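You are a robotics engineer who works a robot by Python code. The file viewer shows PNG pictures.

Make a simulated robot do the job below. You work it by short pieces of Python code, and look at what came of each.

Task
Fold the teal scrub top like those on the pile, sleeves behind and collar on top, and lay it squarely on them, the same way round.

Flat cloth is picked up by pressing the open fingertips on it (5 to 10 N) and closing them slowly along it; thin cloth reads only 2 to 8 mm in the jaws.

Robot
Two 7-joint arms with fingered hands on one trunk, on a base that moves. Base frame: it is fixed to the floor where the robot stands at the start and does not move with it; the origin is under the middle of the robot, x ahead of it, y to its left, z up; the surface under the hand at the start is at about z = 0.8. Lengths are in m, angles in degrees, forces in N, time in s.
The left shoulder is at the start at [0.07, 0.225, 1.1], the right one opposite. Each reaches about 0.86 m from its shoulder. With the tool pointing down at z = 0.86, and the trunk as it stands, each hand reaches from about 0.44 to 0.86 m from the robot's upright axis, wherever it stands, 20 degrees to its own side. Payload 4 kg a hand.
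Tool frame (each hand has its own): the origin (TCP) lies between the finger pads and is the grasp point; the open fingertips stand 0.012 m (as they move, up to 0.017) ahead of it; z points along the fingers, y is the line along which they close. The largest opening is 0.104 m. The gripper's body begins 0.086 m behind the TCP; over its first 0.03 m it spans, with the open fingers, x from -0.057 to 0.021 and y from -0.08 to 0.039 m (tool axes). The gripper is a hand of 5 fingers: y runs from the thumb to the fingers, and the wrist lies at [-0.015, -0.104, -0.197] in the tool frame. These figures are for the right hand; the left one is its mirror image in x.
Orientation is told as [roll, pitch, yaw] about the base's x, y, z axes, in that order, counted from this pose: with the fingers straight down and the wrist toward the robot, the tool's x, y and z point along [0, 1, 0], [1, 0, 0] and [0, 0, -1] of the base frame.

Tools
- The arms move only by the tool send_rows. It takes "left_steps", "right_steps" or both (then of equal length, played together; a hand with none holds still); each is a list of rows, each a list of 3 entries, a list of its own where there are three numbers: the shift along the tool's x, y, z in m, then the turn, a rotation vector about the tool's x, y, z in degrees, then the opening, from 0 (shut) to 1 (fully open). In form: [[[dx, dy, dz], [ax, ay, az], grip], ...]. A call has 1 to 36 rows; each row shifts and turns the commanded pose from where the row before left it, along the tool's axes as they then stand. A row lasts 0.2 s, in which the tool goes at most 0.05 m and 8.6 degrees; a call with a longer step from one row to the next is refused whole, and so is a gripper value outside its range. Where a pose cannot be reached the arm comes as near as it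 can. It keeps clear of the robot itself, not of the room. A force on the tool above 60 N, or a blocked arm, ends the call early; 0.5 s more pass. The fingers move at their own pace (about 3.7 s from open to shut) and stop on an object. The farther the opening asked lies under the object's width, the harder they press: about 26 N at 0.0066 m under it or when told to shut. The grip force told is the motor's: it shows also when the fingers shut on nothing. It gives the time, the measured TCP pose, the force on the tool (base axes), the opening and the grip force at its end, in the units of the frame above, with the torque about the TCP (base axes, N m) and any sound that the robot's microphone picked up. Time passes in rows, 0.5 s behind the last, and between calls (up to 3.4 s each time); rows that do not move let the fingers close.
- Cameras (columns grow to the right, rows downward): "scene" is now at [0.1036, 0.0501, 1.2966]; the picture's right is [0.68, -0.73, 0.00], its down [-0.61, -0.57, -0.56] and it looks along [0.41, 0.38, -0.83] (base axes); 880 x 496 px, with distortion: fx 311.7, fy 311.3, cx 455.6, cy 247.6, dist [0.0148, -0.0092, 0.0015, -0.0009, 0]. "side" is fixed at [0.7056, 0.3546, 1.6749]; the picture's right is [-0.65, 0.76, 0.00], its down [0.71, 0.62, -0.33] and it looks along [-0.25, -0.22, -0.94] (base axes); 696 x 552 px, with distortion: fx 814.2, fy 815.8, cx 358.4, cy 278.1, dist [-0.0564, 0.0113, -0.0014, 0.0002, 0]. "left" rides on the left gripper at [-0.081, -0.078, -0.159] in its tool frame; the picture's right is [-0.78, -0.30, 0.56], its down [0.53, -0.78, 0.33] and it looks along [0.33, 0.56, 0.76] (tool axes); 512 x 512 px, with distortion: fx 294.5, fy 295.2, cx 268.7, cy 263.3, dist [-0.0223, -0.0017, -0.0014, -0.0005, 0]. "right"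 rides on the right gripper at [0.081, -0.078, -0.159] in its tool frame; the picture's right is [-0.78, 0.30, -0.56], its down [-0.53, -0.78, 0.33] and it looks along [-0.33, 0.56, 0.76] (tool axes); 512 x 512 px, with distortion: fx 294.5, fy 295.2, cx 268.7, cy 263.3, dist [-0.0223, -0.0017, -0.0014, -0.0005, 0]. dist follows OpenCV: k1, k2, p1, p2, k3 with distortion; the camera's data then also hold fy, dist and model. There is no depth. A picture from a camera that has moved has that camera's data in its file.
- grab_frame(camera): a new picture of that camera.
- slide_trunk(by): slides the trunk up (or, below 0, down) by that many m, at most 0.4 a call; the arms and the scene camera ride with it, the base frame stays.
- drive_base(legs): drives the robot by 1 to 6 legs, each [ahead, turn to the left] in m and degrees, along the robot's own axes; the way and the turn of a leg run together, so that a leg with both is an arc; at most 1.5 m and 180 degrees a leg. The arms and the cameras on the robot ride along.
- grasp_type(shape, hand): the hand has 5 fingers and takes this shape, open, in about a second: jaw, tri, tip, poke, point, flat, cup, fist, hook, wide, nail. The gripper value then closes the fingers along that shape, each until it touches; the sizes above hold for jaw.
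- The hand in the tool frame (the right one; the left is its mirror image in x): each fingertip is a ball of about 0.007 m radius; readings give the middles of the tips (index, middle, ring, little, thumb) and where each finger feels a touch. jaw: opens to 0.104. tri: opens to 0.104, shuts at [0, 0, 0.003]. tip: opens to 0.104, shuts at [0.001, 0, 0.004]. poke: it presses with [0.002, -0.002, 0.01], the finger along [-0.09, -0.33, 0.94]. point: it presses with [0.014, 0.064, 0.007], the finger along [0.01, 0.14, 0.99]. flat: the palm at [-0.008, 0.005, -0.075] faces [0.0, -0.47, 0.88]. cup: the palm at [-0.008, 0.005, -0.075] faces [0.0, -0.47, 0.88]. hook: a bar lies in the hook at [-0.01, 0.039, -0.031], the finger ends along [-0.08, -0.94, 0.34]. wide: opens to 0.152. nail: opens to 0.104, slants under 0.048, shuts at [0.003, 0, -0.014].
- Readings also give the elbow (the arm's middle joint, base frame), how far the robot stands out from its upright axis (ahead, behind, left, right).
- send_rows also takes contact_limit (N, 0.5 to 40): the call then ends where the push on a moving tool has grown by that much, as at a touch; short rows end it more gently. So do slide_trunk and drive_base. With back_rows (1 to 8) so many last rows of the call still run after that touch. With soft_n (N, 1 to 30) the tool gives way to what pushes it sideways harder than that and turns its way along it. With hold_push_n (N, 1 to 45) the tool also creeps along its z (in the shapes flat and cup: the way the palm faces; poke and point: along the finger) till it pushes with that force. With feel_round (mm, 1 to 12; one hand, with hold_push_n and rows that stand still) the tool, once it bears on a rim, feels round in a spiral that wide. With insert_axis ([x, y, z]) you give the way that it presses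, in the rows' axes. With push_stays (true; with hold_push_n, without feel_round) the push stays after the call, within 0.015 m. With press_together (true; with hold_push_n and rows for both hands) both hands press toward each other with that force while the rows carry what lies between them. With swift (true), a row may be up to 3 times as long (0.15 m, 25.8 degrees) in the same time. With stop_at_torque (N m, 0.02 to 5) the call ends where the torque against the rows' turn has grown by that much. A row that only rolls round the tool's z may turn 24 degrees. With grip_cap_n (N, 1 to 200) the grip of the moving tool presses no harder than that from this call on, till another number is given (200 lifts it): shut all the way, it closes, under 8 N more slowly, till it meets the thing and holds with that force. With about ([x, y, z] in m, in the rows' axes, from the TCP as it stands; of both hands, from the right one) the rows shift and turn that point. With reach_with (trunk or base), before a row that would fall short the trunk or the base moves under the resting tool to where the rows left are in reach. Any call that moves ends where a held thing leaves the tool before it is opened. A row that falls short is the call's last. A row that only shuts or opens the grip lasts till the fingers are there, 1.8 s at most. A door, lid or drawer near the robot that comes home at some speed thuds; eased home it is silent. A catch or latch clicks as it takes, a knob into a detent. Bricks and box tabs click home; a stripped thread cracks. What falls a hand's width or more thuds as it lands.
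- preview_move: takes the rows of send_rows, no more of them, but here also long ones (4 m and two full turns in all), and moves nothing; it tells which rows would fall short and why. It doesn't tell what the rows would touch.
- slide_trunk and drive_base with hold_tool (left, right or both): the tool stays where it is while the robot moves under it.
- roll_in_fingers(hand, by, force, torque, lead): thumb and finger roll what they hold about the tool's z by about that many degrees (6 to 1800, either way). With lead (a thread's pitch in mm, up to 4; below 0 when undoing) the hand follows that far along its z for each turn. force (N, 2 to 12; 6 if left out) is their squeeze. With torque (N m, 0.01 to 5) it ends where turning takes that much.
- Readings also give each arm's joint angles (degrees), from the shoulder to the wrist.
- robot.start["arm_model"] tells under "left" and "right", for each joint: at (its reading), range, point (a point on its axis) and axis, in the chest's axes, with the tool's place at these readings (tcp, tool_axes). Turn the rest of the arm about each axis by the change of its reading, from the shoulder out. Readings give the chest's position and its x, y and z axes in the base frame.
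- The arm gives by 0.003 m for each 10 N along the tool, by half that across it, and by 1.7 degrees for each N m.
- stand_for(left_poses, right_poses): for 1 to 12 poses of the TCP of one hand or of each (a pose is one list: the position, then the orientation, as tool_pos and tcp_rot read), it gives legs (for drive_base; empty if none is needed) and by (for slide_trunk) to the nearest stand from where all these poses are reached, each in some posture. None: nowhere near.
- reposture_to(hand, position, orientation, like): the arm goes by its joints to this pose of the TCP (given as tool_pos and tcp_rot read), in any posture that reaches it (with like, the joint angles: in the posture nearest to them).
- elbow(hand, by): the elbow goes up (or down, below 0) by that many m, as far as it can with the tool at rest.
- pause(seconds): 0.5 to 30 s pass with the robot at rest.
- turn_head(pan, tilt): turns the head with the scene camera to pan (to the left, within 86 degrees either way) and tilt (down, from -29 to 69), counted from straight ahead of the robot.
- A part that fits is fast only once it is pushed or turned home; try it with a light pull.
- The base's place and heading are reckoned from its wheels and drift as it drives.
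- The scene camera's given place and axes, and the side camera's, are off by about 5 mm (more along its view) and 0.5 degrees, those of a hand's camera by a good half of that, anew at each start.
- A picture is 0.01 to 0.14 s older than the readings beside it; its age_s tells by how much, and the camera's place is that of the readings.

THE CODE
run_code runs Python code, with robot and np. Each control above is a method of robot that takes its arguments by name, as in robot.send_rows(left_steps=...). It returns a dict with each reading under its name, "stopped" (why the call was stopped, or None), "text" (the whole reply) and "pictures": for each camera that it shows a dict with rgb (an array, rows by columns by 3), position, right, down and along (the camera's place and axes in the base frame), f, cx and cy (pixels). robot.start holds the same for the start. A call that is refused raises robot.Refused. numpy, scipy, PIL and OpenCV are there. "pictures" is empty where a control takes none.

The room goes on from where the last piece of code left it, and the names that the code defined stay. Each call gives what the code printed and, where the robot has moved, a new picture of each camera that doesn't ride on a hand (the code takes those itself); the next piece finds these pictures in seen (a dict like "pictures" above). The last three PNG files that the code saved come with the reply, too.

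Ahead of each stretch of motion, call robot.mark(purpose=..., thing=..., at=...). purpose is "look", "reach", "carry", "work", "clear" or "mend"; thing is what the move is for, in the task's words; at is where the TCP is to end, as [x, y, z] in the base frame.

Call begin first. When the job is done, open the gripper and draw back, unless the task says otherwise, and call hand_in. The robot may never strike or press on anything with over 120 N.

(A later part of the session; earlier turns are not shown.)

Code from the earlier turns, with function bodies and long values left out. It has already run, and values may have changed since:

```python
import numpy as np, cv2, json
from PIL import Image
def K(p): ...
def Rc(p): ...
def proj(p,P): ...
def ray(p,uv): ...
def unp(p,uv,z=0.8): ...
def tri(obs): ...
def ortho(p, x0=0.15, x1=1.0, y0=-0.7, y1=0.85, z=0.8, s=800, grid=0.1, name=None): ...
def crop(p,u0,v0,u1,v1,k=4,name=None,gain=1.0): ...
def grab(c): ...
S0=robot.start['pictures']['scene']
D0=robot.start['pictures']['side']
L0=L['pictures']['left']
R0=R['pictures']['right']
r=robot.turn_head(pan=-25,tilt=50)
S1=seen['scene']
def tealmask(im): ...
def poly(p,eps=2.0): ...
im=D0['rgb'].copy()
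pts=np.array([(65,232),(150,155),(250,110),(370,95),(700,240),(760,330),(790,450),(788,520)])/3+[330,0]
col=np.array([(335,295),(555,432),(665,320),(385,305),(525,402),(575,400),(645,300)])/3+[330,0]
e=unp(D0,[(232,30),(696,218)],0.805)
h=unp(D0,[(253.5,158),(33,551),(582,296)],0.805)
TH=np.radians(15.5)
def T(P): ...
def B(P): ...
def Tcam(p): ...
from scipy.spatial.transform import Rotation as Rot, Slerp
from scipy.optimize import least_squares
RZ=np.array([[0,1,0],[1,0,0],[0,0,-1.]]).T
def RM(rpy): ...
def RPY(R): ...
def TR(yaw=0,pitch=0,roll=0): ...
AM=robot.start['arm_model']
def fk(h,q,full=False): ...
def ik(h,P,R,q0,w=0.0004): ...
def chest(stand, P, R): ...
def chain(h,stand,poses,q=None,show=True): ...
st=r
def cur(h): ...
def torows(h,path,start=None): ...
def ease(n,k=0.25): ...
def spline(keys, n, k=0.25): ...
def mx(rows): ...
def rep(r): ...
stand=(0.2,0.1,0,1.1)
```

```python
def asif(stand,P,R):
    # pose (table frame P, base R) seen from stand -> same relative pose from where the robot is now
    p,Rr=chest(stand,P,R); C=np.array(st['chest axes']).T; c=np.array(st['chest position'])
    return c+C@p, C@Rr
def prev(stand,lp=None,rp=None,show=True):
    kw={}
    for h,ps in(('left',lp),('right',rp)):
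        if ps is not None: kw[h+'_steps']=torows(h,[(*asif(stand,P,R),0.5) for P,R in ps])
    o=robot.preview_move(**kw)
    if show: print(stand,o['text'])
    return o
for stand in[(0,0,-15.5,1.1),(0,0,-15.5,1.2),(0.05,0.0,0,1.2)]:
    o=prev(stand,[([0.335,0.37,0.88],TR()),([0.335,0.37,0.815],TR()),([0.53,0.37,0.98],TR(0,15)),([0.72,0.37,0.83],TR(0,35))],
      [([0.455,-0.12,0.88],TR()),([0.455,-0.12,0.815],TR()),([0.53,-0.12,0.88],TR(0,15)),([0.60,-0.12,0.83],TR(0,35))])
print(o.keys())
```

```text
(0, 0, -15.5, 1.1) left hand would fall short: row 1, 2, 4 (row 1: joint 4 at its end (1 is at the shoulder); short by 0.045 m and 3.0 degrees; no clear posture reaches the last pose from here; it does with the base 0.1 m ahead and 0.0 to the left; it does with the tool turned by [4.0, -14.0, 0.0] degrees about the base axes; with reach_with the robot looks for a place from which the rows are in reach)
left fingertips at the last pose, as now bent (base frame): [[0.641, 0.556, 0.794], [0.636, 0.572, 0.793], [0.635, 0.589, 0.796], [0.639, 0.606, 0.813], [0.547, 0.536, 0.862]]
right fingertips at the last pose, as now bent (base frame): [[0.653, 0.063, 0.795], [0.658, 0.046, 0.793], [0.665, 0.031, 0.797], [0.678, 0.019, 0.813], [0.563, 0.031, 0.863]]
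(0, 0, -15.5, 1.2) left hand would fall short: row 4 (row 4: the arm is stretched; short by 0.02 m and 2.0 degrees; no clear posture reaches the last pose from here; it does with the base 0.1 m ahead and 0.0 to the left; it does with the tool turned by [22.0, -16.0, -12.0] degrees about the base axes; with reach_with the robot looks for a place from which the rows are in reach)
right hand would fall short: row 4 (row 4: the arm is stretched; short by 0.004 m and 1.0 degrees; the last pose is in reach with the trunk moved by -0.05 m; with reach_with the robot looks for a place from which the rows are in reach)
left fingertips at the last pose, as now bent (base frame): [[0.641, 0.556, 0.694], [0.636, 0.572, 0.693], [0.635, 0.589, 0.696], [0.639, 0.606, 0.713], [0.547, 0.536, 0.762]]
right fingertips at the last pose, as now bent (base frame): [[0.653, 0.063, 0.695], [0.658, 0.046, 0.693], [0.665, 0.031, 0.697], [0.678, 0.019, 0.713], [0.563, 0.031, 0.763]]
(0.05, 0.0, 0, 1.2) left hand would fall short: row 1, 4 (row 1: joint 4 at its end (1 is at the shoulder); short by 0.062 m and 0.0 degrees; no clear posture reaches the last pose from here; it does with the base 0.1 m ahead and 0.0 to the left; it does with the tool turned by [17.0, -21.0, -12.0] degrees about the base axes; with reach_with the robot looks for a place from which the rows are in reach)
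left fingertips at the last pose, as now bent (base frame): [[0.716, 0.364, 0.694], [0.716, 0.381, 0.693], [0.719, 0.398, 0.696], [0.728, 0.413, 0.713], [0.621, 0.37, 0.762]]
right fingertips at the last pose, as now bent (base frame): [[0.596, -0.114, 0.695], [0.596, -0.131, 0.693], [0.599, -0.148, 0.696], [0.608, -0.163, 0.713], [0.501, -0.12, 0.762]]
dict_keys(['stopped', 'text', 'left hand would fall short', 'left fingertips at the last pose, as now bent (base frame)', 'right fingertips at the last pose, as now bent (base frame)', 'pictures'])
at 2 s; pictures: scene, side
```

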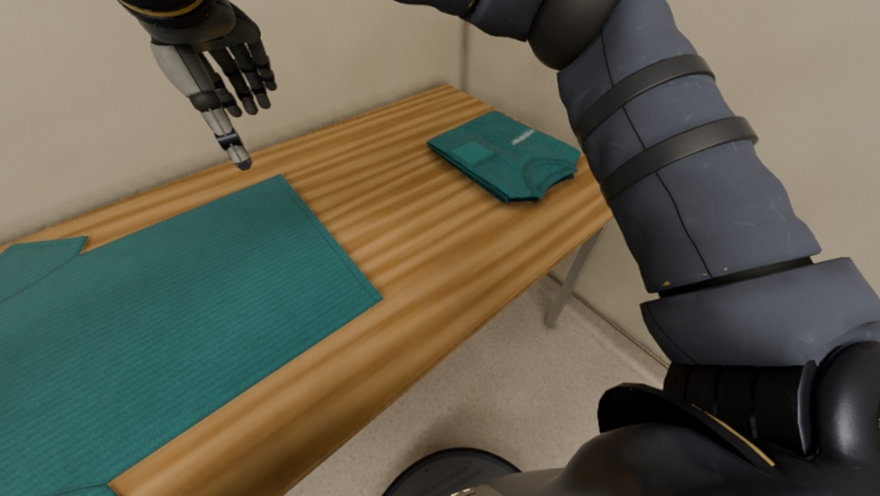

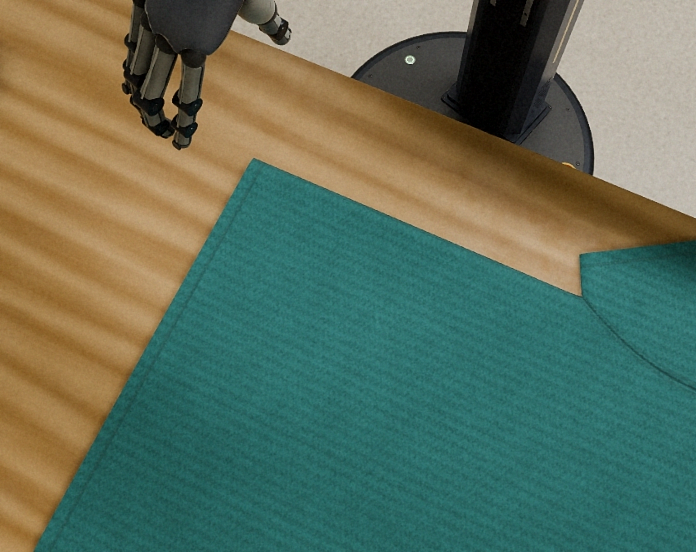

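```python
def ahead(d,zc,hd=-15.5): return (d*np.cos(TH),-d*np.sin(TH),hd,zc)
def short(o): 
    return [l[:170] for l in o['text'].split('\n') if 'fingertips' not in l]
def foldposes(p0,p1,hgt,a1,n=6,yaw=0,z0=0.815,z1=0.83):
    out=[([p0[0],p0[1],0.87],TR(yaw)),([p0[0],p0[1],z0],TR(yaw))]
    for t in np.linspace(0,1,n+1)[1:]:
        out.append(([p0[0]+(p1[0]-p0[0])*t,p0[1]+(p1[1]-p0[1])*t,z0+(z1-z0)*t+hgt*np.sin(np.pi*t)],TR(yaw,a1*t)))
    return out
for d in(0,0.04,0.08,0.12):
  for zc in(1.1,1.15,1.2,1.25):
    o=prev(ahead(d,zc),foldposes((0.335,0.37),(0.725,0.37),0.16,25),foldposes((0.455,-0.12),(0.605,-0.12),0.06,25),show=False); print('A',d,zc,short(o))
for d in(0.18,0.21,0.24):
  for zc in(1.1,1.15,1.2):
    o=prev(ahead(d,zc),foldposes((1.0,0.37),(0.61,0.37),0.16,-25),foldposes((0.88,-0.12),(0.73,-0.12),0.06,-25),show=False); print('B',d,zc,short(o))
```

```text
A 0 1.1 ['left hand would fall short: row 1, 2, 8 (row 1: joint 4 at its end (1 is at the shoulder); short by 0.048 m and 4.0 degrees; another posture of the arm reaches the last p']
A 0 1.15 ['left hand would fall short: row 1 (row 1: joint 4 at its end (1 is at the shoulder); short by 0.045 m and 3.0 degrees; another posture of the arm reaches the last pose; w']
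A 0 1.2 ['every row is in reach']
A 0 1.25 ['left hand would fall short: row 8 (row 8: the arm is stretched; short by 0.005 m and 0.0 degrees; the last pose is in reach with the trunk moved by -0.05 m; with reach_wi']
A 0.04 1.1 ['left hand would fall short: row 1, 2, 3 (row 1: joint 4 at its end (1 is at the shoulder); short by 0.072 m and 5.0 degrees; another posture of the arm reaches the last p']
A 0.04 1.15 ['left hand would fall short: row 1, 2, 8 (row 1: joint 4 at its end (1 is at the shoulder); short by 0.082 m and 4.0 degrees; another posture of the arm reaches the last p']
A 0.04 1.2 ['every row is in reach']
A 0.04 1.25 ['every row is in reach']
A 0.08 1.1 ['left hand would fall short: row 1, 2, 3 (row 1: joint 4 at its end (1 is at the shoulder); short by 0.095 m and 6.0 degrees; another posture of the arm reaches the last p']
A 0.08 1.15 ['left hand would fall short: row 1, 2 (row 1: joint 4 at its end (1 is at the shoulder); short by 0.108 m and 5.0 degrees; another posture of the arm reaches the last pose']
A 0.08 1.2 ['every row is in reach']
A 0.08 1.25 ['every row is in reach']
A 0.12 1.1 ['left hand would fall short: row 1, 2, 3 (row 1: joint 4 at its end (1 is at the shoulder); short by 0.114 m and 5.0 degrees; another posture of the arm reaches the last p']
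A 0.12 1.15 ['left hand would fall short: row 1, 2, 3 (row 1: joint 4 at its end (1 is at the shoulder); short by 0.132 m and 6.0 degrees; another posture of the arm reaches the last p']
A 0.12 1.2 ['every row is in reach']
A 0.12 1.25 ['every row is in reach']
B 0.18 1.1 ['left hand would fall short: row 2 (row 2: the arm is stretched; short by 0.019 m and 0.0 degrees; another posture of the arm reaches the last pose; with reach_with the ro']
B 0.18 1.15 ['left hand would fall short: row 1, 2 (row 1: the arm is stretched; short by 0.004 m and 0.0 degrees; another posture of the arm reaches the last pose; with reach_with the']
B 0.18 1.2 ['left hand would fall short: row 1, 2 (row 1: the arm is stretched; short by 0.014 m and 1.0 degrees; another posture of the arm reaches the last pose; with reach_with the', "right hand would fall short: row 2 (row 2: the arm would meet the robot's body; short by 0.008 m and 0.0 degrees; another posture of the arm reaches the last pose; with r"]
B 0.21 1.1 ['every row is in reach']
B 0.21 1.15 ['every row is in reach']
B 0.21 1.2 ['left hand would fall short: row 2 (row 2: the arm is stretched; short by 0.006 m and 0.0 degrees; another posture of the arm reaches the last pose; with reach_with the ro']
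B 0.24 1.1 ['every row is in reach']
B 0.24 1.15 ['every row is in reach']
B 0.24 1.2 ['every row is in reach']
at 2 s; pictures: scene, side
```

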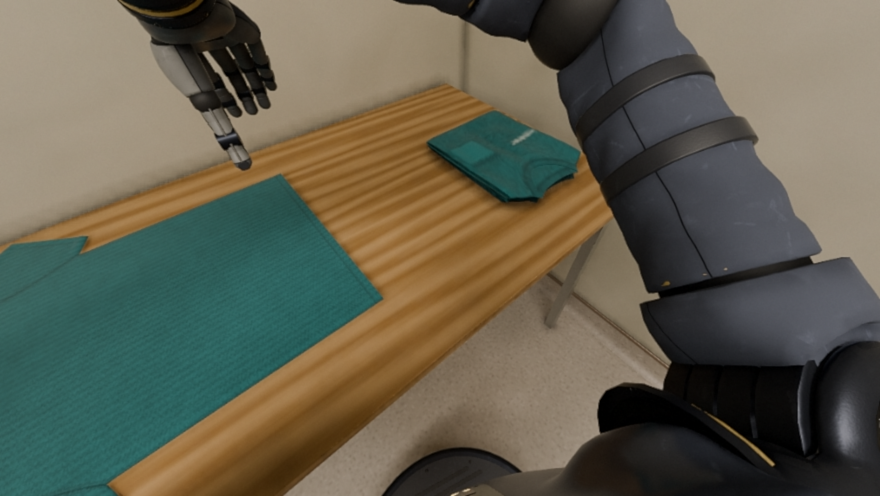

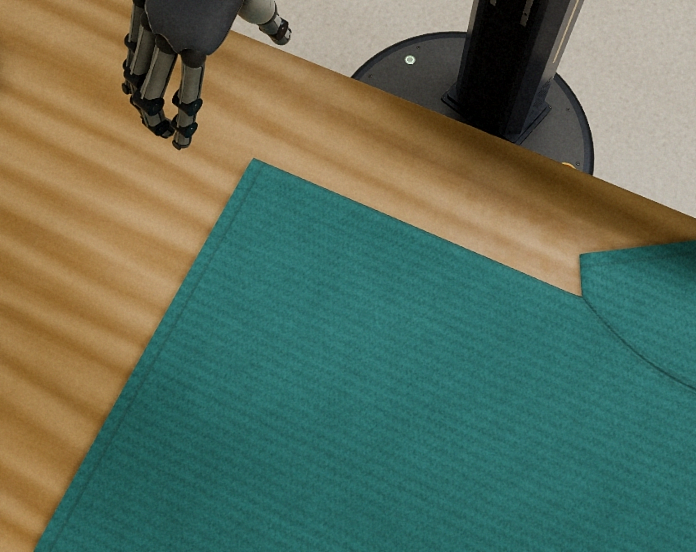

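```python
def go(lp=None,rp=None,**kw):
    global st
    a={}
    if lp is not None: a['left_steps']=torows('left',lp)
    if rp is not None: a['right_steps']=torows('right',rp)
    st=robot.send_rows(**a,**kw); rep(st); return st
def key(h,g=None):
    p,R=cur(h); return (p,R,st[h+'_width']/0.104 if g is None else g)
def KT(P,R,g): return (B(P),R,g)
robot.mark(purpose='reach',thing='near sleeve and near hem corner of the teal scrub top',at=B([0.33,0.366,0.85]).tolist())
st=robot.turn_head(pan=30,tilt=60)
st=robot.slide_trunk(by=0.12)
st=robot.drive_base(legs=[[0.05,0]]); rep(st)
G0=0.385
lp=spline([key('left',1),KT([0.39,0.366,0.95],TR(),0.6),KT([0.330,0.366,0.85],TR(),G0)],16)
rp=spline([key('right',1),KT([0.47,-0.115,0.97],TR(),0.6),KT([0.455,-0.118,0.85],TR(),G0)],16)
print(mx(torows('left',lp)),mx(torows('right',rp)))
print(short(robot.preview_move(left_steps=torows('left',lp),right_steps=torows('right',rp))))
```

```text
t 7.0 stopped None base [0.0496, -0.0002, 0.1] chest z 1.2201
  left T [0.5348, 0.3577, 1.1602] rpy [ -0.1   0.1 -15.5] F [0.4, 1.4, 0.5] w 0.1038 gf 0.0 q [-24.3, 72.6, 66.8, 117.7, 84.8, -97.7, 11.8] elb [0.236 0.501 1.143]
  right T [0.5504, -0.1049, 1.2422] rpy [  0.    0.2 -15.5] F [0.1, -2.4, 0.2] w 0.1038 gf 0.0 q [112.8, 10.4, -77.1, 92.0, -103.7, 100.5, -101.2] elb [ 0.335 -0.368  1.352]
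(np.float64(0.028333199839032205), np.float64(1.716973690430802)) (np.float64(0.03107848588574829), np.float64(1.680920365128066))
['every row is in reach']
at 7 s; pictures: scene, side
```

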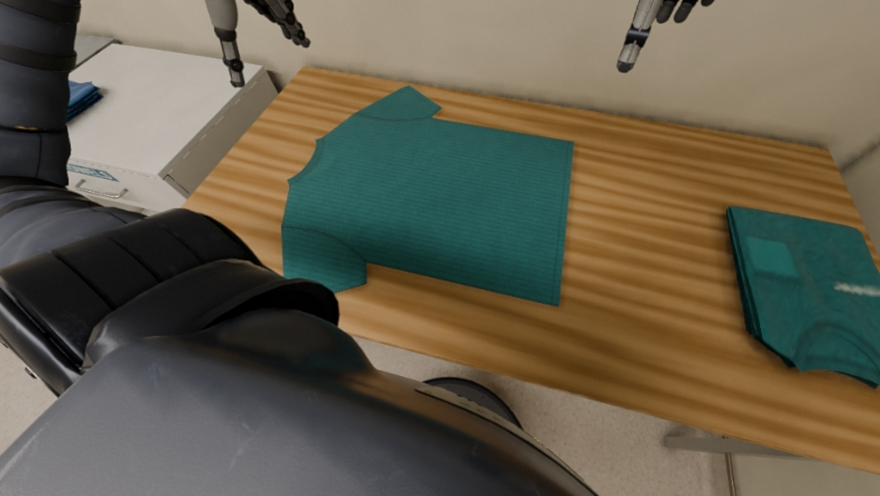

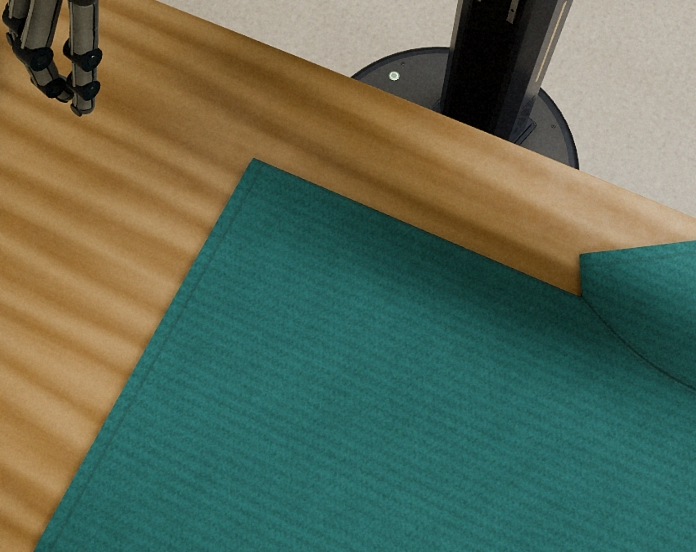

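```python
S2=seen['scene']; L1=grab('left'); R1=grab('right')
go(lp,rp)
print(st['left_fingertips'],st['right_fingertips'])
L2=grab('left'); R2=grab('right')
def tips(h,r=None):
    r=r or st; return np.array(r[h+'_tool_pos'])+np.array(r[h+'_fingertips'])@RM(r[h+'_tcp_rot']).T
def both(name='h.png',z=None):
    ims=[]
    global Lc,Rc_
    Lc=grab('left');Rc_=grab('right')
    for h,p in(('left',Lc),('right',Rc_)):
        im=cv2.resize(np.clip(p['rgb']*1.25,0,255).astype(np.uint8),None,fx=1.5,fy=1.5,interpolation=cv2.INTER_CUBIC)
        if z is not None:
            t=tips(h); t[:,2]=z
            for q in proj(p,t): cv2.circle(im,(int(q[0]*1.5),int(q[1]*1.5)),3,(255,0,0),-1)
        ims.append(im)
    Image.fromarray(np.hstack(ims)).save(name)
both(z=0.805)
for n,p in dict(S2=S2,L1=L1,R1=R1,L2=L2,R2=R2).items(): print(n,[q.tolist() for q in poly(p)])
```

```text
t 10.7 stopped None base [0.0493, -0.0002, 0.1] chest z 1.2201
  left T [0.3283, 0.3661, 0.85] rpy [-0.2 -0.2 -0.2] F [0.4, -0.1, -0.3] w 0.0386 gf 0.0 q [-49.8, -1.3, 58.1, 138.1, 54.8, -67.1, -22.7] elb [-0.058  0.259  0.999]
  right T [0.454, -0.1181, 0.8502] rpy [-0.2  0.   0.1] F [-1.1, -2.1, 1.3] w 0.0397 gf 0.2 q [76.9, 21.0, -111.7, 118.9, -152.6, 76.3, -81.6] elb [ 0.322 -0.428  1.142]
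   ["left joints allow a turn about the tool's z of: [230.0, -20.0]", "right joints allow a turn about the tool's z of: [300.0, -70.0]"]
[[-0.0063, 0.0266, 0.0033], [0.0099, 0.0267, 0.004], [0.0273, 0.0277, 0.0002], [0.0426, 0.0297, -0.0117], [0.0001, -0.0277, 0.0032]] [[0.0059, 0.0267, 0.004], [-0.0102, 0.0265, 0.0041], [-0.027, 0.0281, 0.0006], [-0.043, 0.0302, -0.0124], [-0.0001, -0.0276, 0.0033]]
S2 [[[730, 208], [728, 217], [749, 329], [754, 336], [803, 372], [827, 369], [857, 377], [874, 387], [879, 385], [879, 274], [862, 235], [847, 227]], [[289, 181], [291, 190], [283, 226], [284, 278], [287, 280], [312, 281], [336, 293], [364, 284], [366, 263], [372, 262], [547, 304], [559, 304], [572, 143], [434, 120], [432, 117], [440, 108], [409, 87], [360, 112], [318, 141], [316, 153], [309, 165]], [[70, 83], [70, 107], [82, 100], [86, 102], [92, 97], [97, 97], [98, 90], [91, 84]]]
L1 [[[439, 51], [304, 200], [300, 198], [296, 186], [245, 211], [244, 231], [251, 229], [267, 244], [263, 253], [250, 255], [250, 262], [246, 267], [247, 284], [257, 325], [257, 342], [268, 347], [277, 356], [292, 382], [299, 382], [309, 399], [322, 410], [324, 423], [385, 469], [465, 511], [511, 511], [511, 64]]]
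R1 [[[360, 371], [305, 398], [306, 432], [312, 442], [328, 456], [349, 448], [369, 452], [375, 444], [386, 438], [386, 425], [364, 381], [359, 379]], [[0, 131], [0, 441], [140, 444], [192, 210]]]
L2 [[[511, 0], [238, 0], [233, 6], [232, 0], [218, 0], [181, 30], [152, 109], [143, 153], [138, 163], [147, 178], [146, 213], [185, 204], [216, 225], [228, 229], [237, 226], [245, 233], [250, 245], [268, 257], [272, 268], [282, 278], [280, 287], [270, 292], [260, 286], [261, 297], [256, 302], [248, 302], [237, 287], [230, 284], [230, 290], [241, 298], [240, 306], [231, 313], [243, 327], [249, 340], [263, 354], [275, 355], [289, 347], [301, 353], [304, 366], [297, 374], [298, 381], [318, 390], [325, 390], [432, 196], [433, 191], [382, 174], [378, 170], [511, 71]]]
R2 [[[480, 277], [476, 280], [478, 307], [488, 315], [504, 336], [509, 338], [511, 306], [489, 281]], [[0, 0], [0, 268], [163, 349], [252, 389], [252, 386], [238, 380], [231, 358], [238, 348], [244, 346], [260, 354], [266, 352], [280, 307], [271, 299], [270, 293], [257, 292], [253, 283], [267, 261], [283, 251], [294, 234], [303, 234], [344, 95], [255, 0]]]
at 11 s; pictures: scene, side, h.png
```

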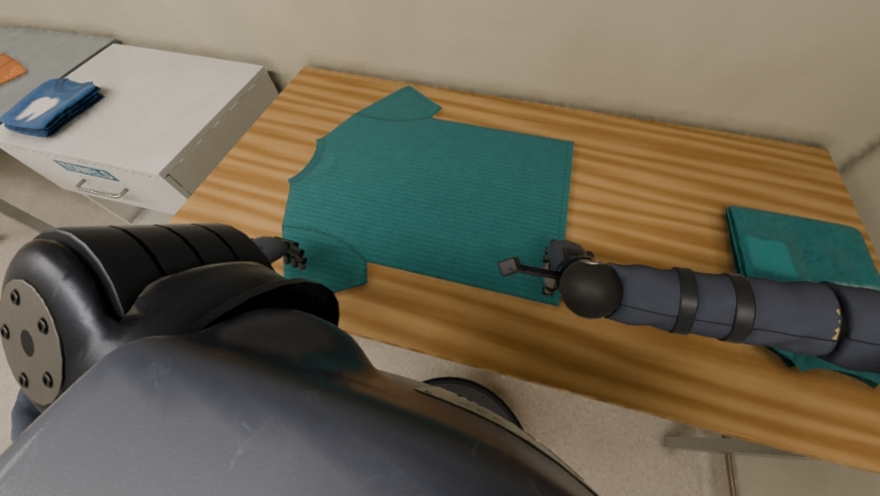

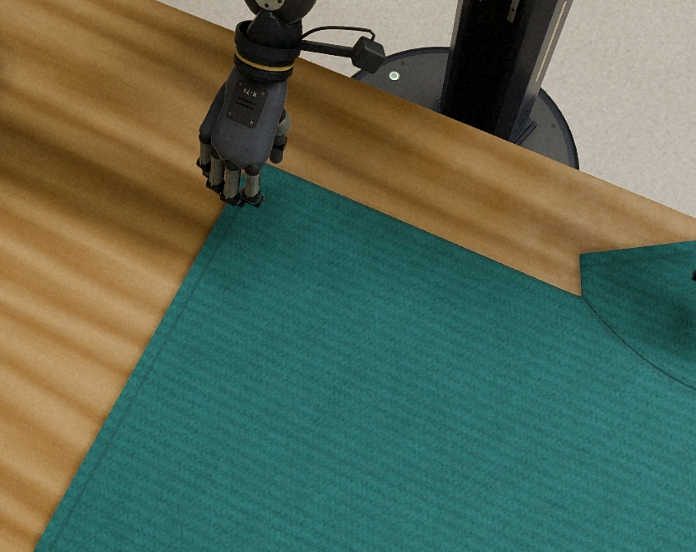

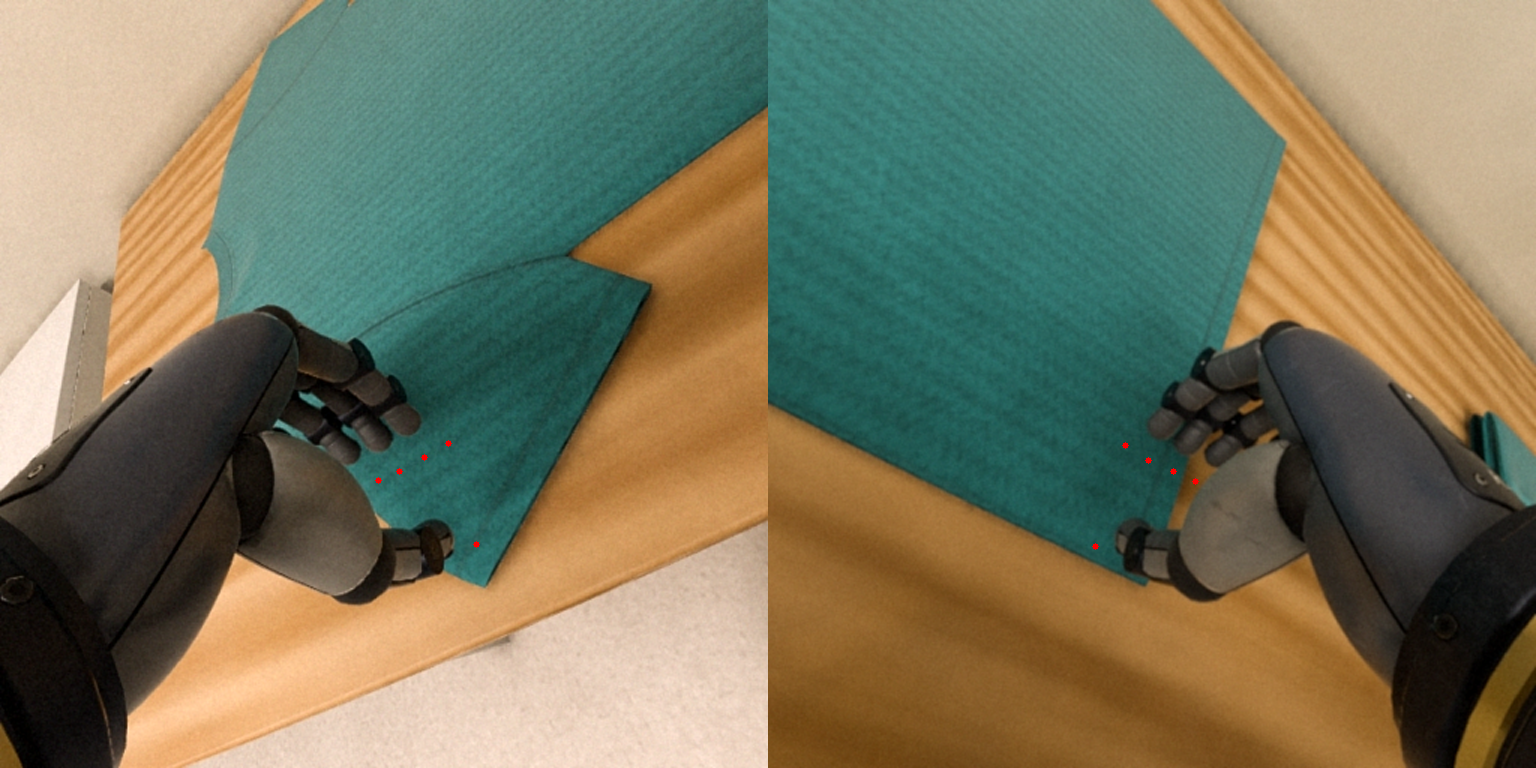

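```python
print('sleeve low corner',[T(x) if i==0 else x for i,x in enumerate(tri([(L2,(434,190)),(S2,(367,284)),(D0,(580,254.5))]))])
print('armpit',[T(x) if i==0 else x for i,x in enumerate(tri([(L2,(378,170.5)),(L0,(501,334))]))])
print('hem near',[T(x) if i==0 else x for i,x in enumerate(tri([(R2,(252,390)),(R1,(141,445)),(R0,(176.5,418.5))]))])
print('hem far',[T(x) if i==0 else x for i,x in enumerate(tri([(R2,(345,94.5)),(R1,(193,209)),(R0,(222,168))]))])
for z in(0.8,0.805): print(T(unp(L2,[(324,391),(434,190),(378,170.5)],z)),T(unp(R2,[(252,390),(345,94.5),(0,269)],z)))
crop(L2,280,150,460,410,k=4,name='c1.png',gain=1.6)
```

```text
sleeve low corner [array([0.368, 0.237, 0.809]), [0.0012470778202457837, 0.0029587039090111676, 0.0032353155420850634]]
armpit [array([0.411, 0.256, 0.808]), [0.0006013480159564205, 0.000601348015956536]]
hem near [array([ 0.423, -0.155,  0.798]), [0.0005667882850376397, 0.0004118746093625054, 0.0008544551199542894]]
hem far [array([ 0.918, -0.15 ,  0.797]), [0.0011828669587315346, 0.0003515071247423006, 0.0009138807312289013]]
[[0.283 0.372 0.8  ]
 [0.372 0.234 0.8  ]
 [0.417 0.254 0.8  ]] [[ 0.422 -0.154  0.8  ]
 [ 0.91  -0.15   0.8  ]
 [ 0.419  0.024  0.8  ]]
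[[0.282 0.37  0.805]
 [0.369 0.235 0.805]
 [0.413 0.255 0.805]] [[ 0.421 -0.151  0.805]
 [ 0.897 -0.147  0.805]
 [ 0.418  0.023  0.805]]
at 11 s; pictures: c1.png
```

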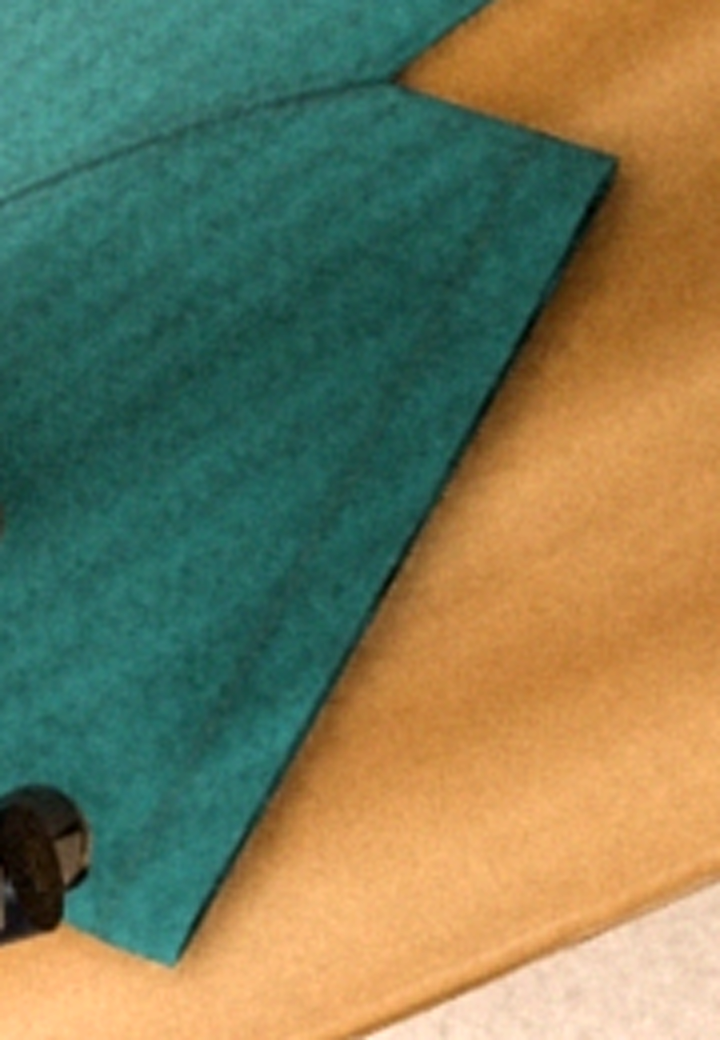

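```python
robot.mark(purpose='reach',thing='near sleeve and near hem corner of the teal scrub top',at=B([0.326,0.366,0.812]).tolist())
lp=spline([key('left',G0),KT([0.326,0.366,0.819],TR(),G0)],3); rp=spline([key('right',G0),KT([0.457,-0.116,0.819],TR(),G0)],3)
go(lp,rp)
still=lambda n,g:[[[0,0,0],[0,0,0],g] for _ in range(n)]
st=robot.send_rows(left_steps=still(7,G0),right_steps=still(7,G0),hold_push_n=7); rep(st)
print(st['text'])
both()
```

```text
t 11.8 stopped None base [0.0493, -0.0002, 0.1] chest z 1.22
  left T [0.327, 0.3664, 0.8195] rpy [0.3 0.  0.3] F [-0.9, 0.0, 0.5] w 0.04 gf 0.1 q [-51.6, -1.3, 52.7, 134.5, 51.6, -60.4, -23.2] elb [-0.064  0.26   1.005]
  right T [0.4572, -0.1162, 0.8186] rpy [-0.2  0.   0.1] F [-0.3, -1.6, -0.2] w 0.04 gf 0.1 q [73.7, 19.8, -113.7, 114.8, -156.3, 73.7, -80.8] elb [ 0.321 -0.421  1.123]
   ["left joints allow a turn about the tool's z of: [290.0, -20.0]", "right joints allow a turn about the tool's z of: [320.0, -70.0]"]
t 13.7 stopped None base [0.0493, -0.0002, 0.1] chest z 1.22
  left T [0.3262, 0.366, 0.8135] rpy [0.4 0.  0.3] F [-2.0, -1.1, 8.4] w 0.0386 gf 0.1 q [-51.3, -1.6, 52.0, 133.5, 51.1, -59.6, -23.9] elb [-0.063  0.258  1.004]
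  right T [0.4571, -0.1157, 0.8133] rpy [ 0.4 -0.2  0.1] F [-0.2, 1.0, 8.0] w 0.0386 gf 0.1 q [73.0, 19.9, -113.9, 114.1, -157.3, 72.8, -80.5] elb [ 0.32  -0.421  1.12 ]
   ['left_mean force: [-1.4, -0.65, 4.52]', 'right_mean force: [-0.29, 0.15, 5.04]', "left joints allow a turn about the tool's z of: [240.0, -10.0]", "right joints allow a turn about the tool's z of: [320.0, -80.0]"]
time: 13.7
left_tool_pos: [0.2165, 0.4399, 0.8135]
left_tcp_rot: [0.4, 0.0, 15.8]
left_force: [-2.0, -1.1, 8.4]
left_mean force: [-1.4, -0.65, 4.52]
left_ft_torque: [0.11, -0.13, -0.11]
left_width: 0.0386
left_grip_force: 0.1
left_shape: jaw
left_fingertips: [[-0.0063, 0.0266, 0.0033], [0.0099, 0.0267, 0.004], [0.0273, 0.0277, 0.0002], [0.0426, 0.0297, -0.0117], [0.0001, -0.0277, 0.0032]]
left_joint angles: [-51.3, -1.6, 52.0, 133.5, 51.1, -59.6, -23.9]
left_elbow: [-0.13, 0.232, 1.004]
right_tool_pos: [0.4714, 0.0107, 0.8133]
right_tcp_rot: [0.4, -0.2, 15.6]
right_force: [-0.2, 1.0, 8.0]
right_mean force: [-0.29, 0.15, 5.04]
right_ft_torque: [-0.13, -0.2, 0.06]
right_width: 0.0386
right_grip_force: 0.1
right_shape: jaw
right_fingertips: [[0.0059, 0.0267, 0.004], [-0.0102, 0.0265, 0.0041], [-0.027, 0.0281, 0.0006], [-0.043, 0.0302, -0.0124], [-0.0002, -0.0278, 0.003]]
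right_joint angles: [73.0, 19.9, -113.9, 114.1, -157.3, 72.8, -80.5]
right_elbow: [0.421, -0.32, 1.12]
left joints allow a turn about the tool's z of: [240.0, -10.0]
right joints allow a turn about the tool's z of: [320.0, -80.0]
trunk travel left (down, up): [-0.715, 0.225]
robot x, y, heading: [0.0493, -0.0002, 0.1]
stands out: [0.49, 0.27, 0.51, 0.39]
chest position: [0.0493, -0.0006, 1.22]
chest axes: [[1.0, 0.0002, 0.0008], [-0.0002, 1.0, 0.0006], [-0.0008, -0.0006, 1.0]]
head pan, tilt: [29.9, 60.0]
at 14 s; pictures: scene, side, h.png
```

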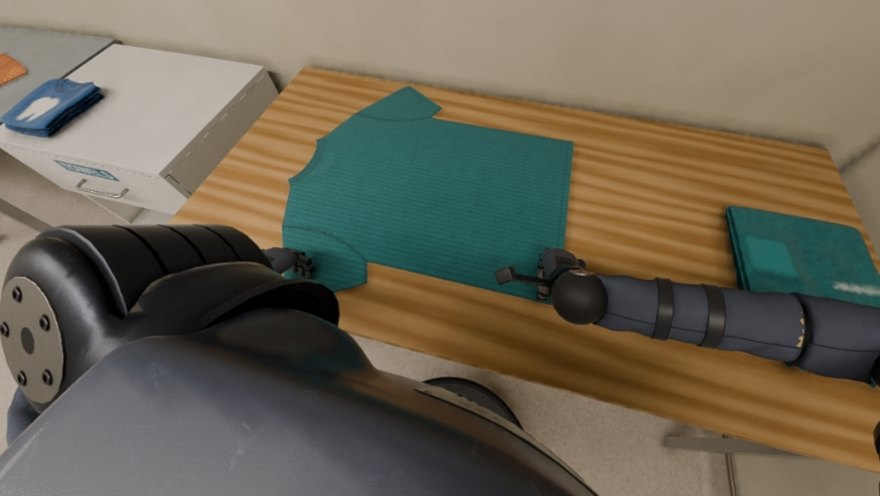

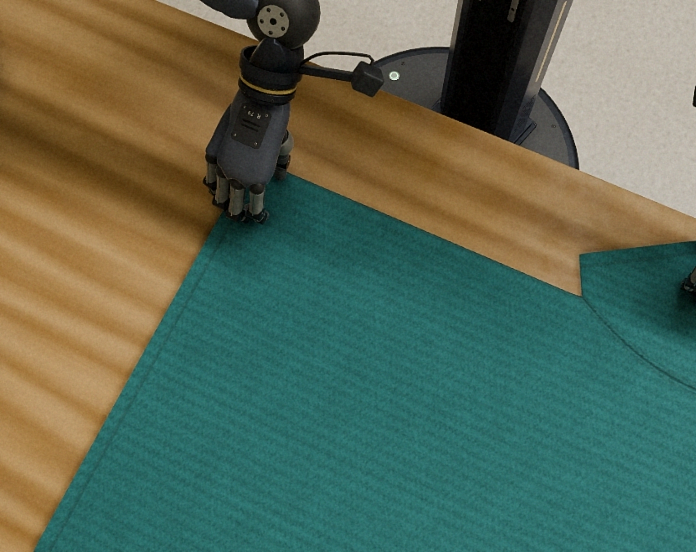

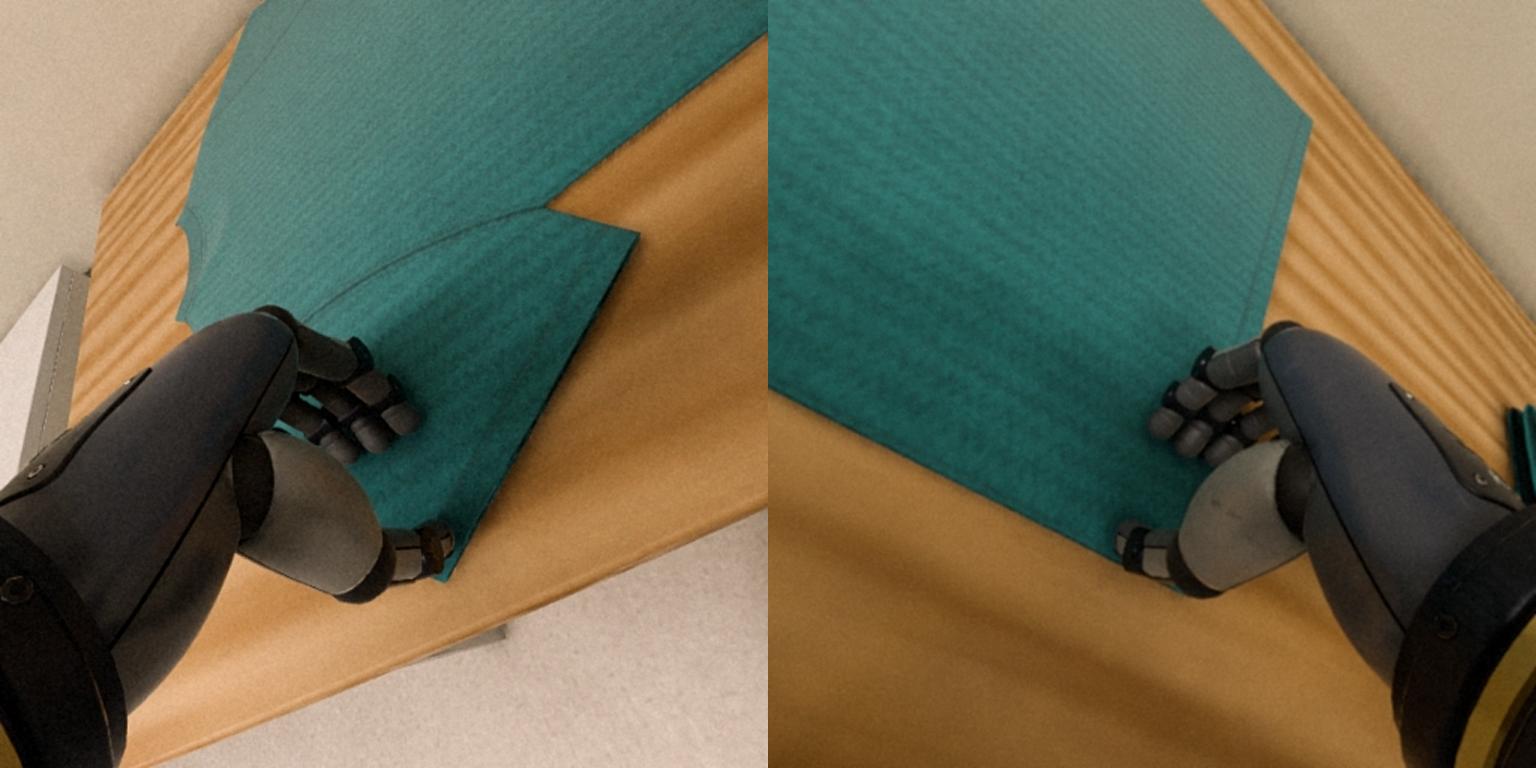

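```python
def closing(g0,sy,n=8,tail=3):
    rows=[[[0,sy/n,0],[0,0,0],g0*(1-(i+1)/n)] for i in range(n)]
    return rows+still(tail,0)
robot.mark(purpose='work',thing='pinch up the near side of the teal scrub top',at=B([0.342,0.366,0.813]).tolist())
st=robot.send_rows(left_steps=closing(G0,0.016),right_steps=closing(G0,0.016),hold_push_n=7); rep(st)
print(st['left_fingertips'],st['right_fingertips'])
both()
```

```text
t 16.8 stopped None base [0.0493, -0.0002, 0.1] chest z 1.22
  left T [0.3416, 0.3657, 0.8134] rpy [ 0.2 -0.3  0.2] F [-2.2, 2.0, 7.6] w 0.0058 gf 26.1 q [-49.0, 0.4, 51.3, 132.7, 49.4, -60.8, -21.9] elb [-0.051  0.266  0.994]
  right T [0.4724, -0.1159, 0.8132] rpy [ 0.4 -0.3  0.1] F [-0.4, -2.7, 8.9] w 0.0064 gf 25.8 q [73.5, 19.2, -113.3, 111.3, -155.9, 70.8, -81.9] elb [ 0.323 -0.418  1.122]
   ['left_mean force: [-2.74, 1.71, 8.64]', 'right_mean force: [-1.92, -2.38, 8.17]', "left joints allow a turn about the tool's z of: [230.0, -20.0]", "right joints allow a turn about the tool's z of: [330.0, -70.0]"]
[[-0.0068, 0.0129, 0.004], [0.0122, 0.0092, 0.003], [0.0264, 0.0061, 0.0003], [0.0428, 0.0081, -0.0119], [-0.0017, 0.0021, -0.0015]] [[0.0071, 0.0132, 0.0036], [-0.0114, 0.0085, 0.003], [-0.0278, 0.0066, -0.0007], [-0.0428, 0.0075, -0.0114], [0.0017, 0.0006, -0.0019]]
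at 17 s; pictures: scene, side, h.png
```

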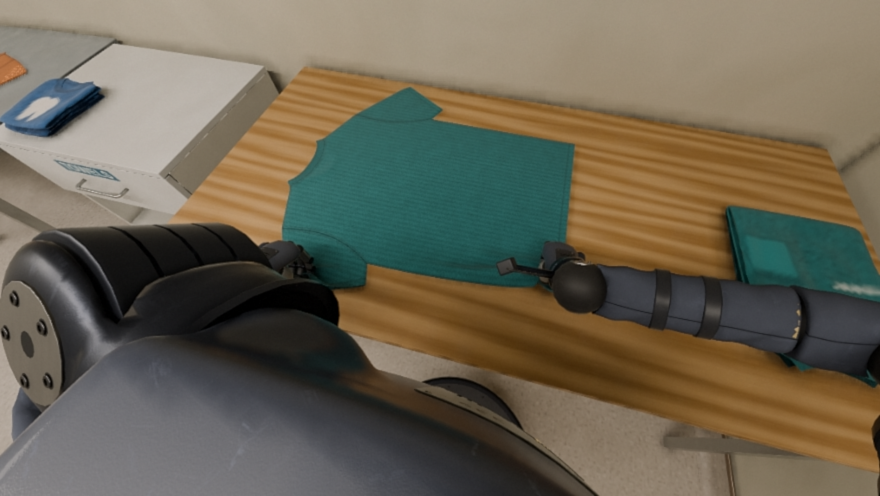

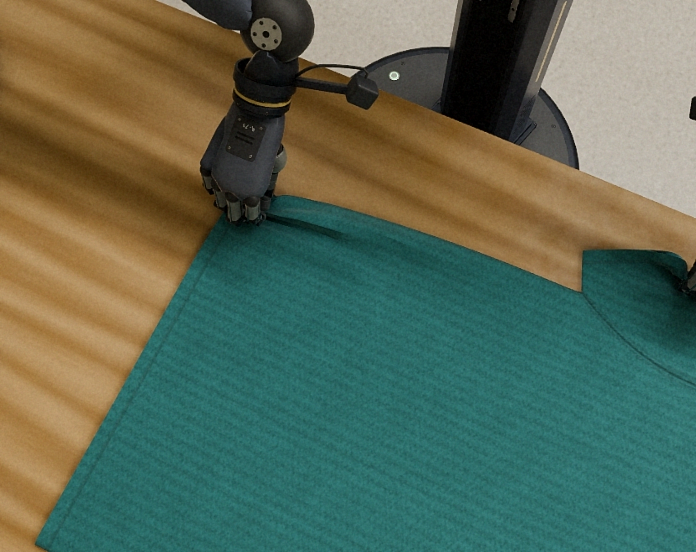

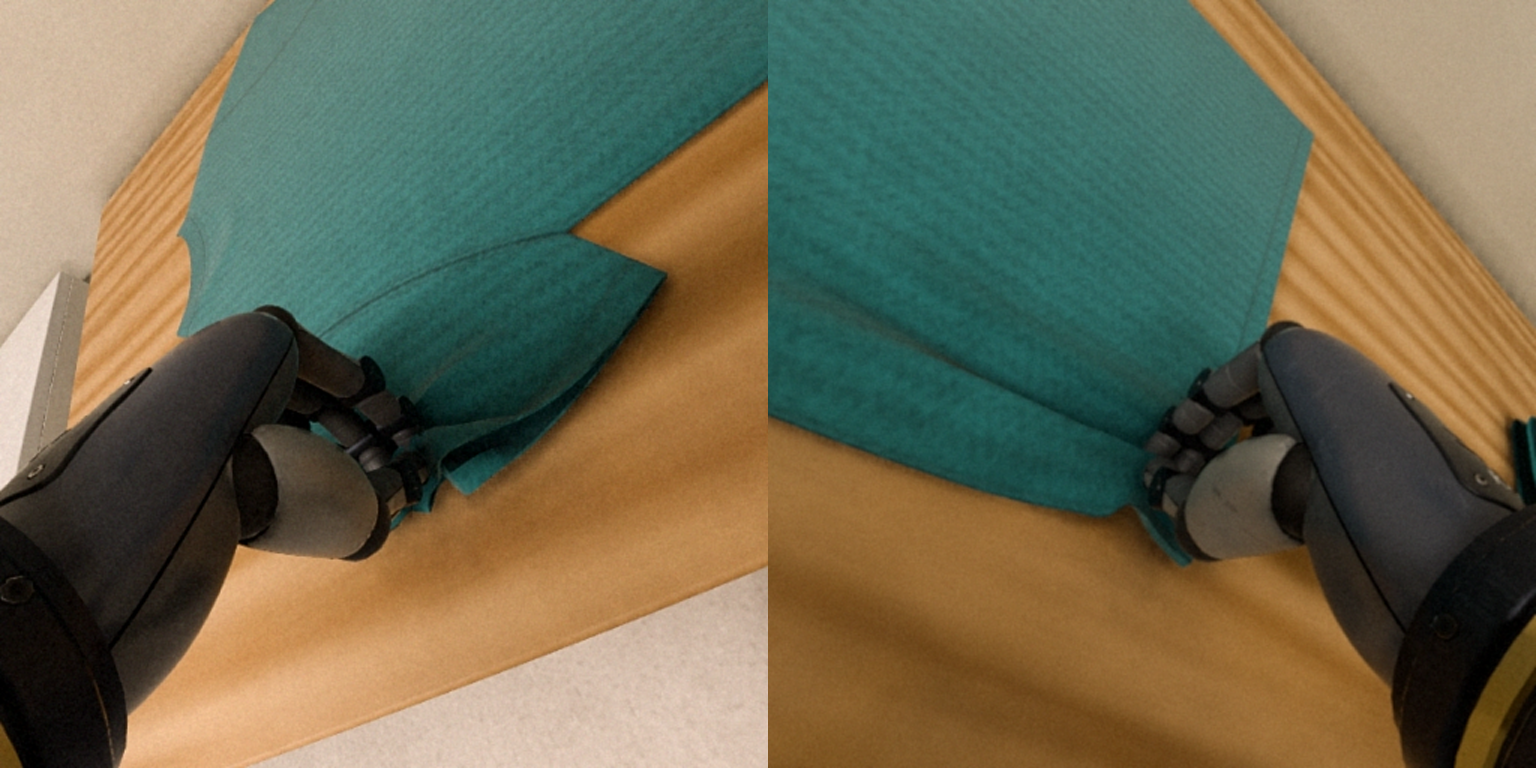

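```python
def arc(p0,p1,h,ts,yaw=0,a1=0,ex=1.5,g=0,Rf=None):
    p0=np.array(p0,float);p1=np.array(p1,float);out=[]
    for t in ts:
        P=p0+(p1-p0)*t; P[2]+=h*(1-abs(2*t-1)**ex)
        out.append(KT(P,TR(yaw,a1*t) if Rf is None else Rf(t),g))
    return out
AL=([0.3416,0.3657,0.8134],[0.692,0.3657,0.826],0.150); AR=([0.4724,-0.1159,0.8132],[0.566,-0.1159,0.826],0.040)
ts=ease(26,0.2); print(ts.round(2))
robot.mark(purpose='work',thing='fold the near side and sleeve of the teal scrub top over its back',at=B(AL[1]).tolist())
lpA=arc(*AL,ts,a1=25); rpA=arc(*AR,ts,a1=25)
print(short(robot.preview_move(left_steps=torows('left',lpA),right_steps=torows('right',rpA))))
go(lpA[:15],rpA[:15]); both()
```

```text
[0.01 0.03 0.06 0.1  0.14 0.19 0.23 0.28 0.32 0.37 0.41 0.46 0.5  0.54 0.59 0.63 0.68 0.72 0.77 0.81 0.86 0.9  0.94 0.97 0.99 1.  ]
['every row is in reach']
t 20.7 stopped None base [0.0493, -0.0002, 0.1] chest z 1.2199
  left T [0.5505, 0.3665, 0.9541] rpy [ 0.  15.3  0.1] F [0.2, 0.4, -2.3] w 0.0003 gf 25.7 q [-11.6, 54.9, 31.7, 113.9, 55.2, -96.5, 17.0] elb [0.23  0.456 1.039]
  right T [0.5281, -0.1156, 0.8529] rpy [-0.2 15.  -0.2] F [-1.4, -1.1, -0.4] w 0.0064 gf 26.3 q [81.3, 14.4, -106.0, 94.8, -122.8, 66.0, -104.2] elb [ 0.347 -0.395  1.166]
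   ["left joints allow a turn about the tool's z of: [110.0, -60.0]", "right joints allow a turn about the tool's z of: [110.0, -40.0]"]
at 21 s; pictures: scene, side, h.png
```

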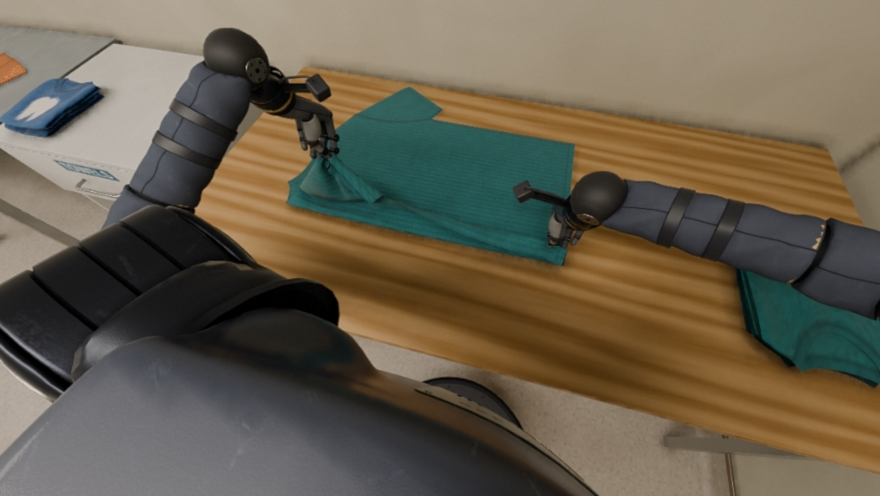

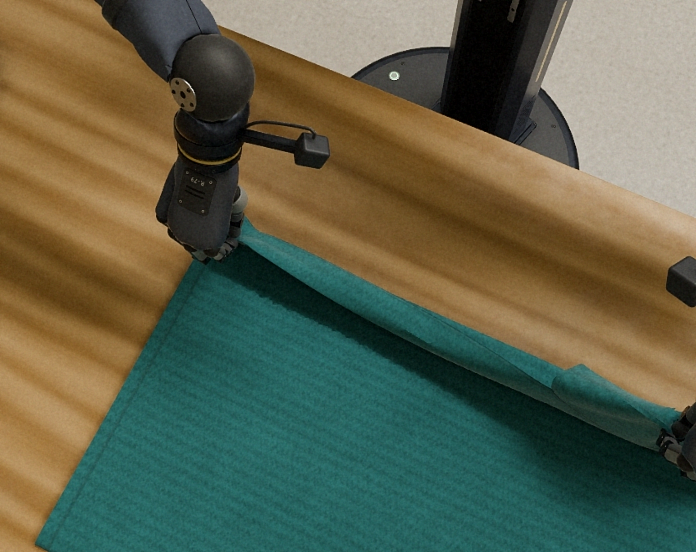

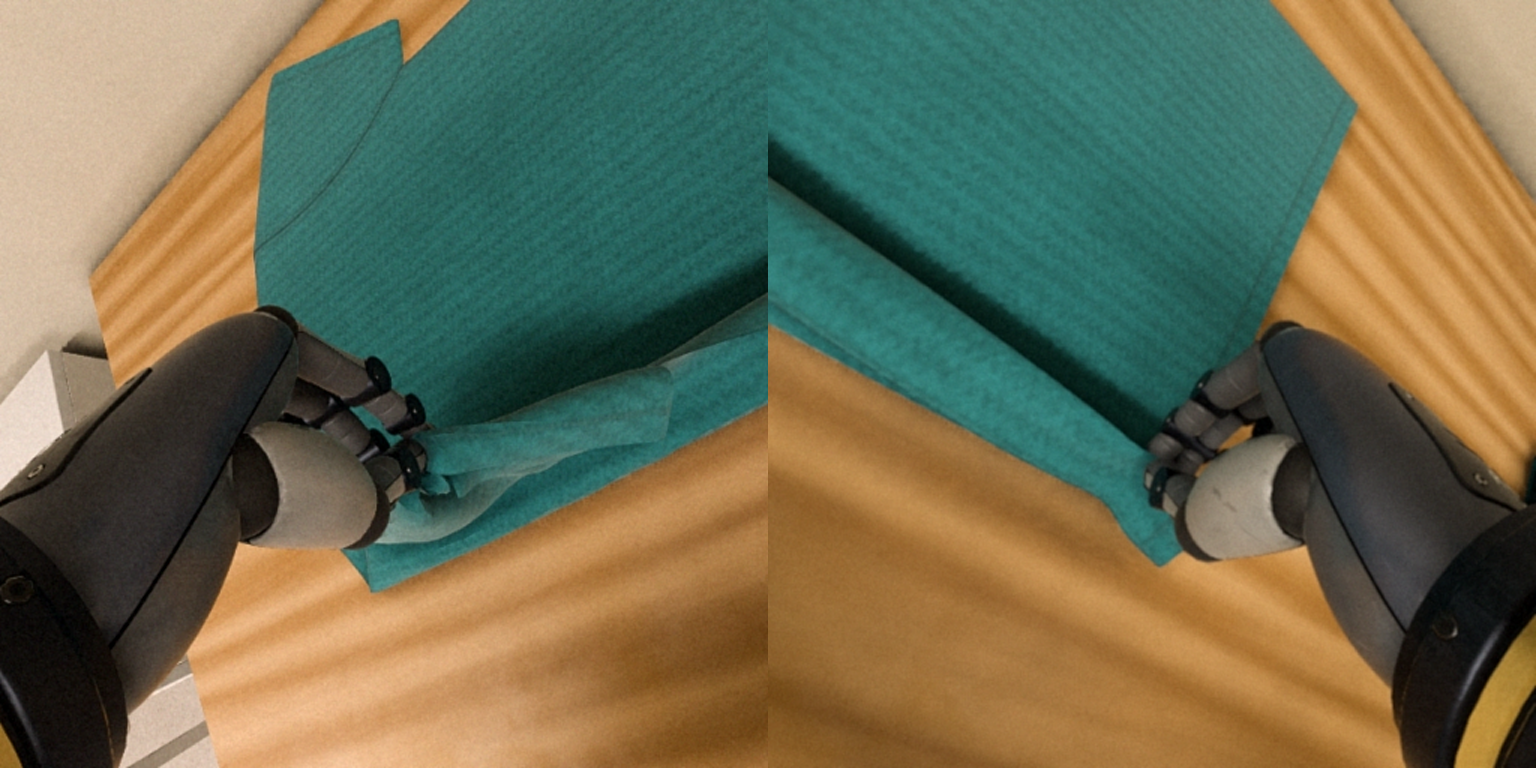

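```python
go(lpA[15:],rpA[15:]); both()
S=grab('scene'); D=grab('side')
def top(name='o0.png',z=0.806,cams=None,**kw):
    a=dict(x0=0.3,x1=1.1,y0=-0.3,y1=0.65,s=800); a.update(kw)
    ims=[np.clip(ortho(Tcam(p),z=z,**a)*1.3,0,255).astype(np.uint8) for p in (cams or (S,D))]
    Image.fromarray(np.hstack(ims)).save(name)
top()
```

```text
t 24.9 stopped None base [0.0493, -0.0002, 0.1] chest z 1.22
  left T [0.6923, 0.3651, 0.8273] rpy [ 0.  24.8 -0.1] F [0.8, 0.6, 0.0] w 0.0003 gf 26.4 q [31.3, 47.4, -10.7, 63.2, 45.2, -82.9, 2.6] elb [0.369 0.38  1.037]
  right T [0.5666, -0.116, 0.8264] rpy [-0.1 25.  -0.2] F [-0.8, -1.3, 1.0] w 0.0064 gf 26.2 q [78.0, 6.7, -103.7, 72.3, -107.8, 65.3, -123.3] elb [ 0.361 -0.353  1.147]
   ["left joints allow a turn about the tool's z of: [50.0, -90.0]", "right joints allow a turn about the tool's z of: [70.0, -30.0]"]
at 25 s; pictures: scene, side, h.png, o0.png
```

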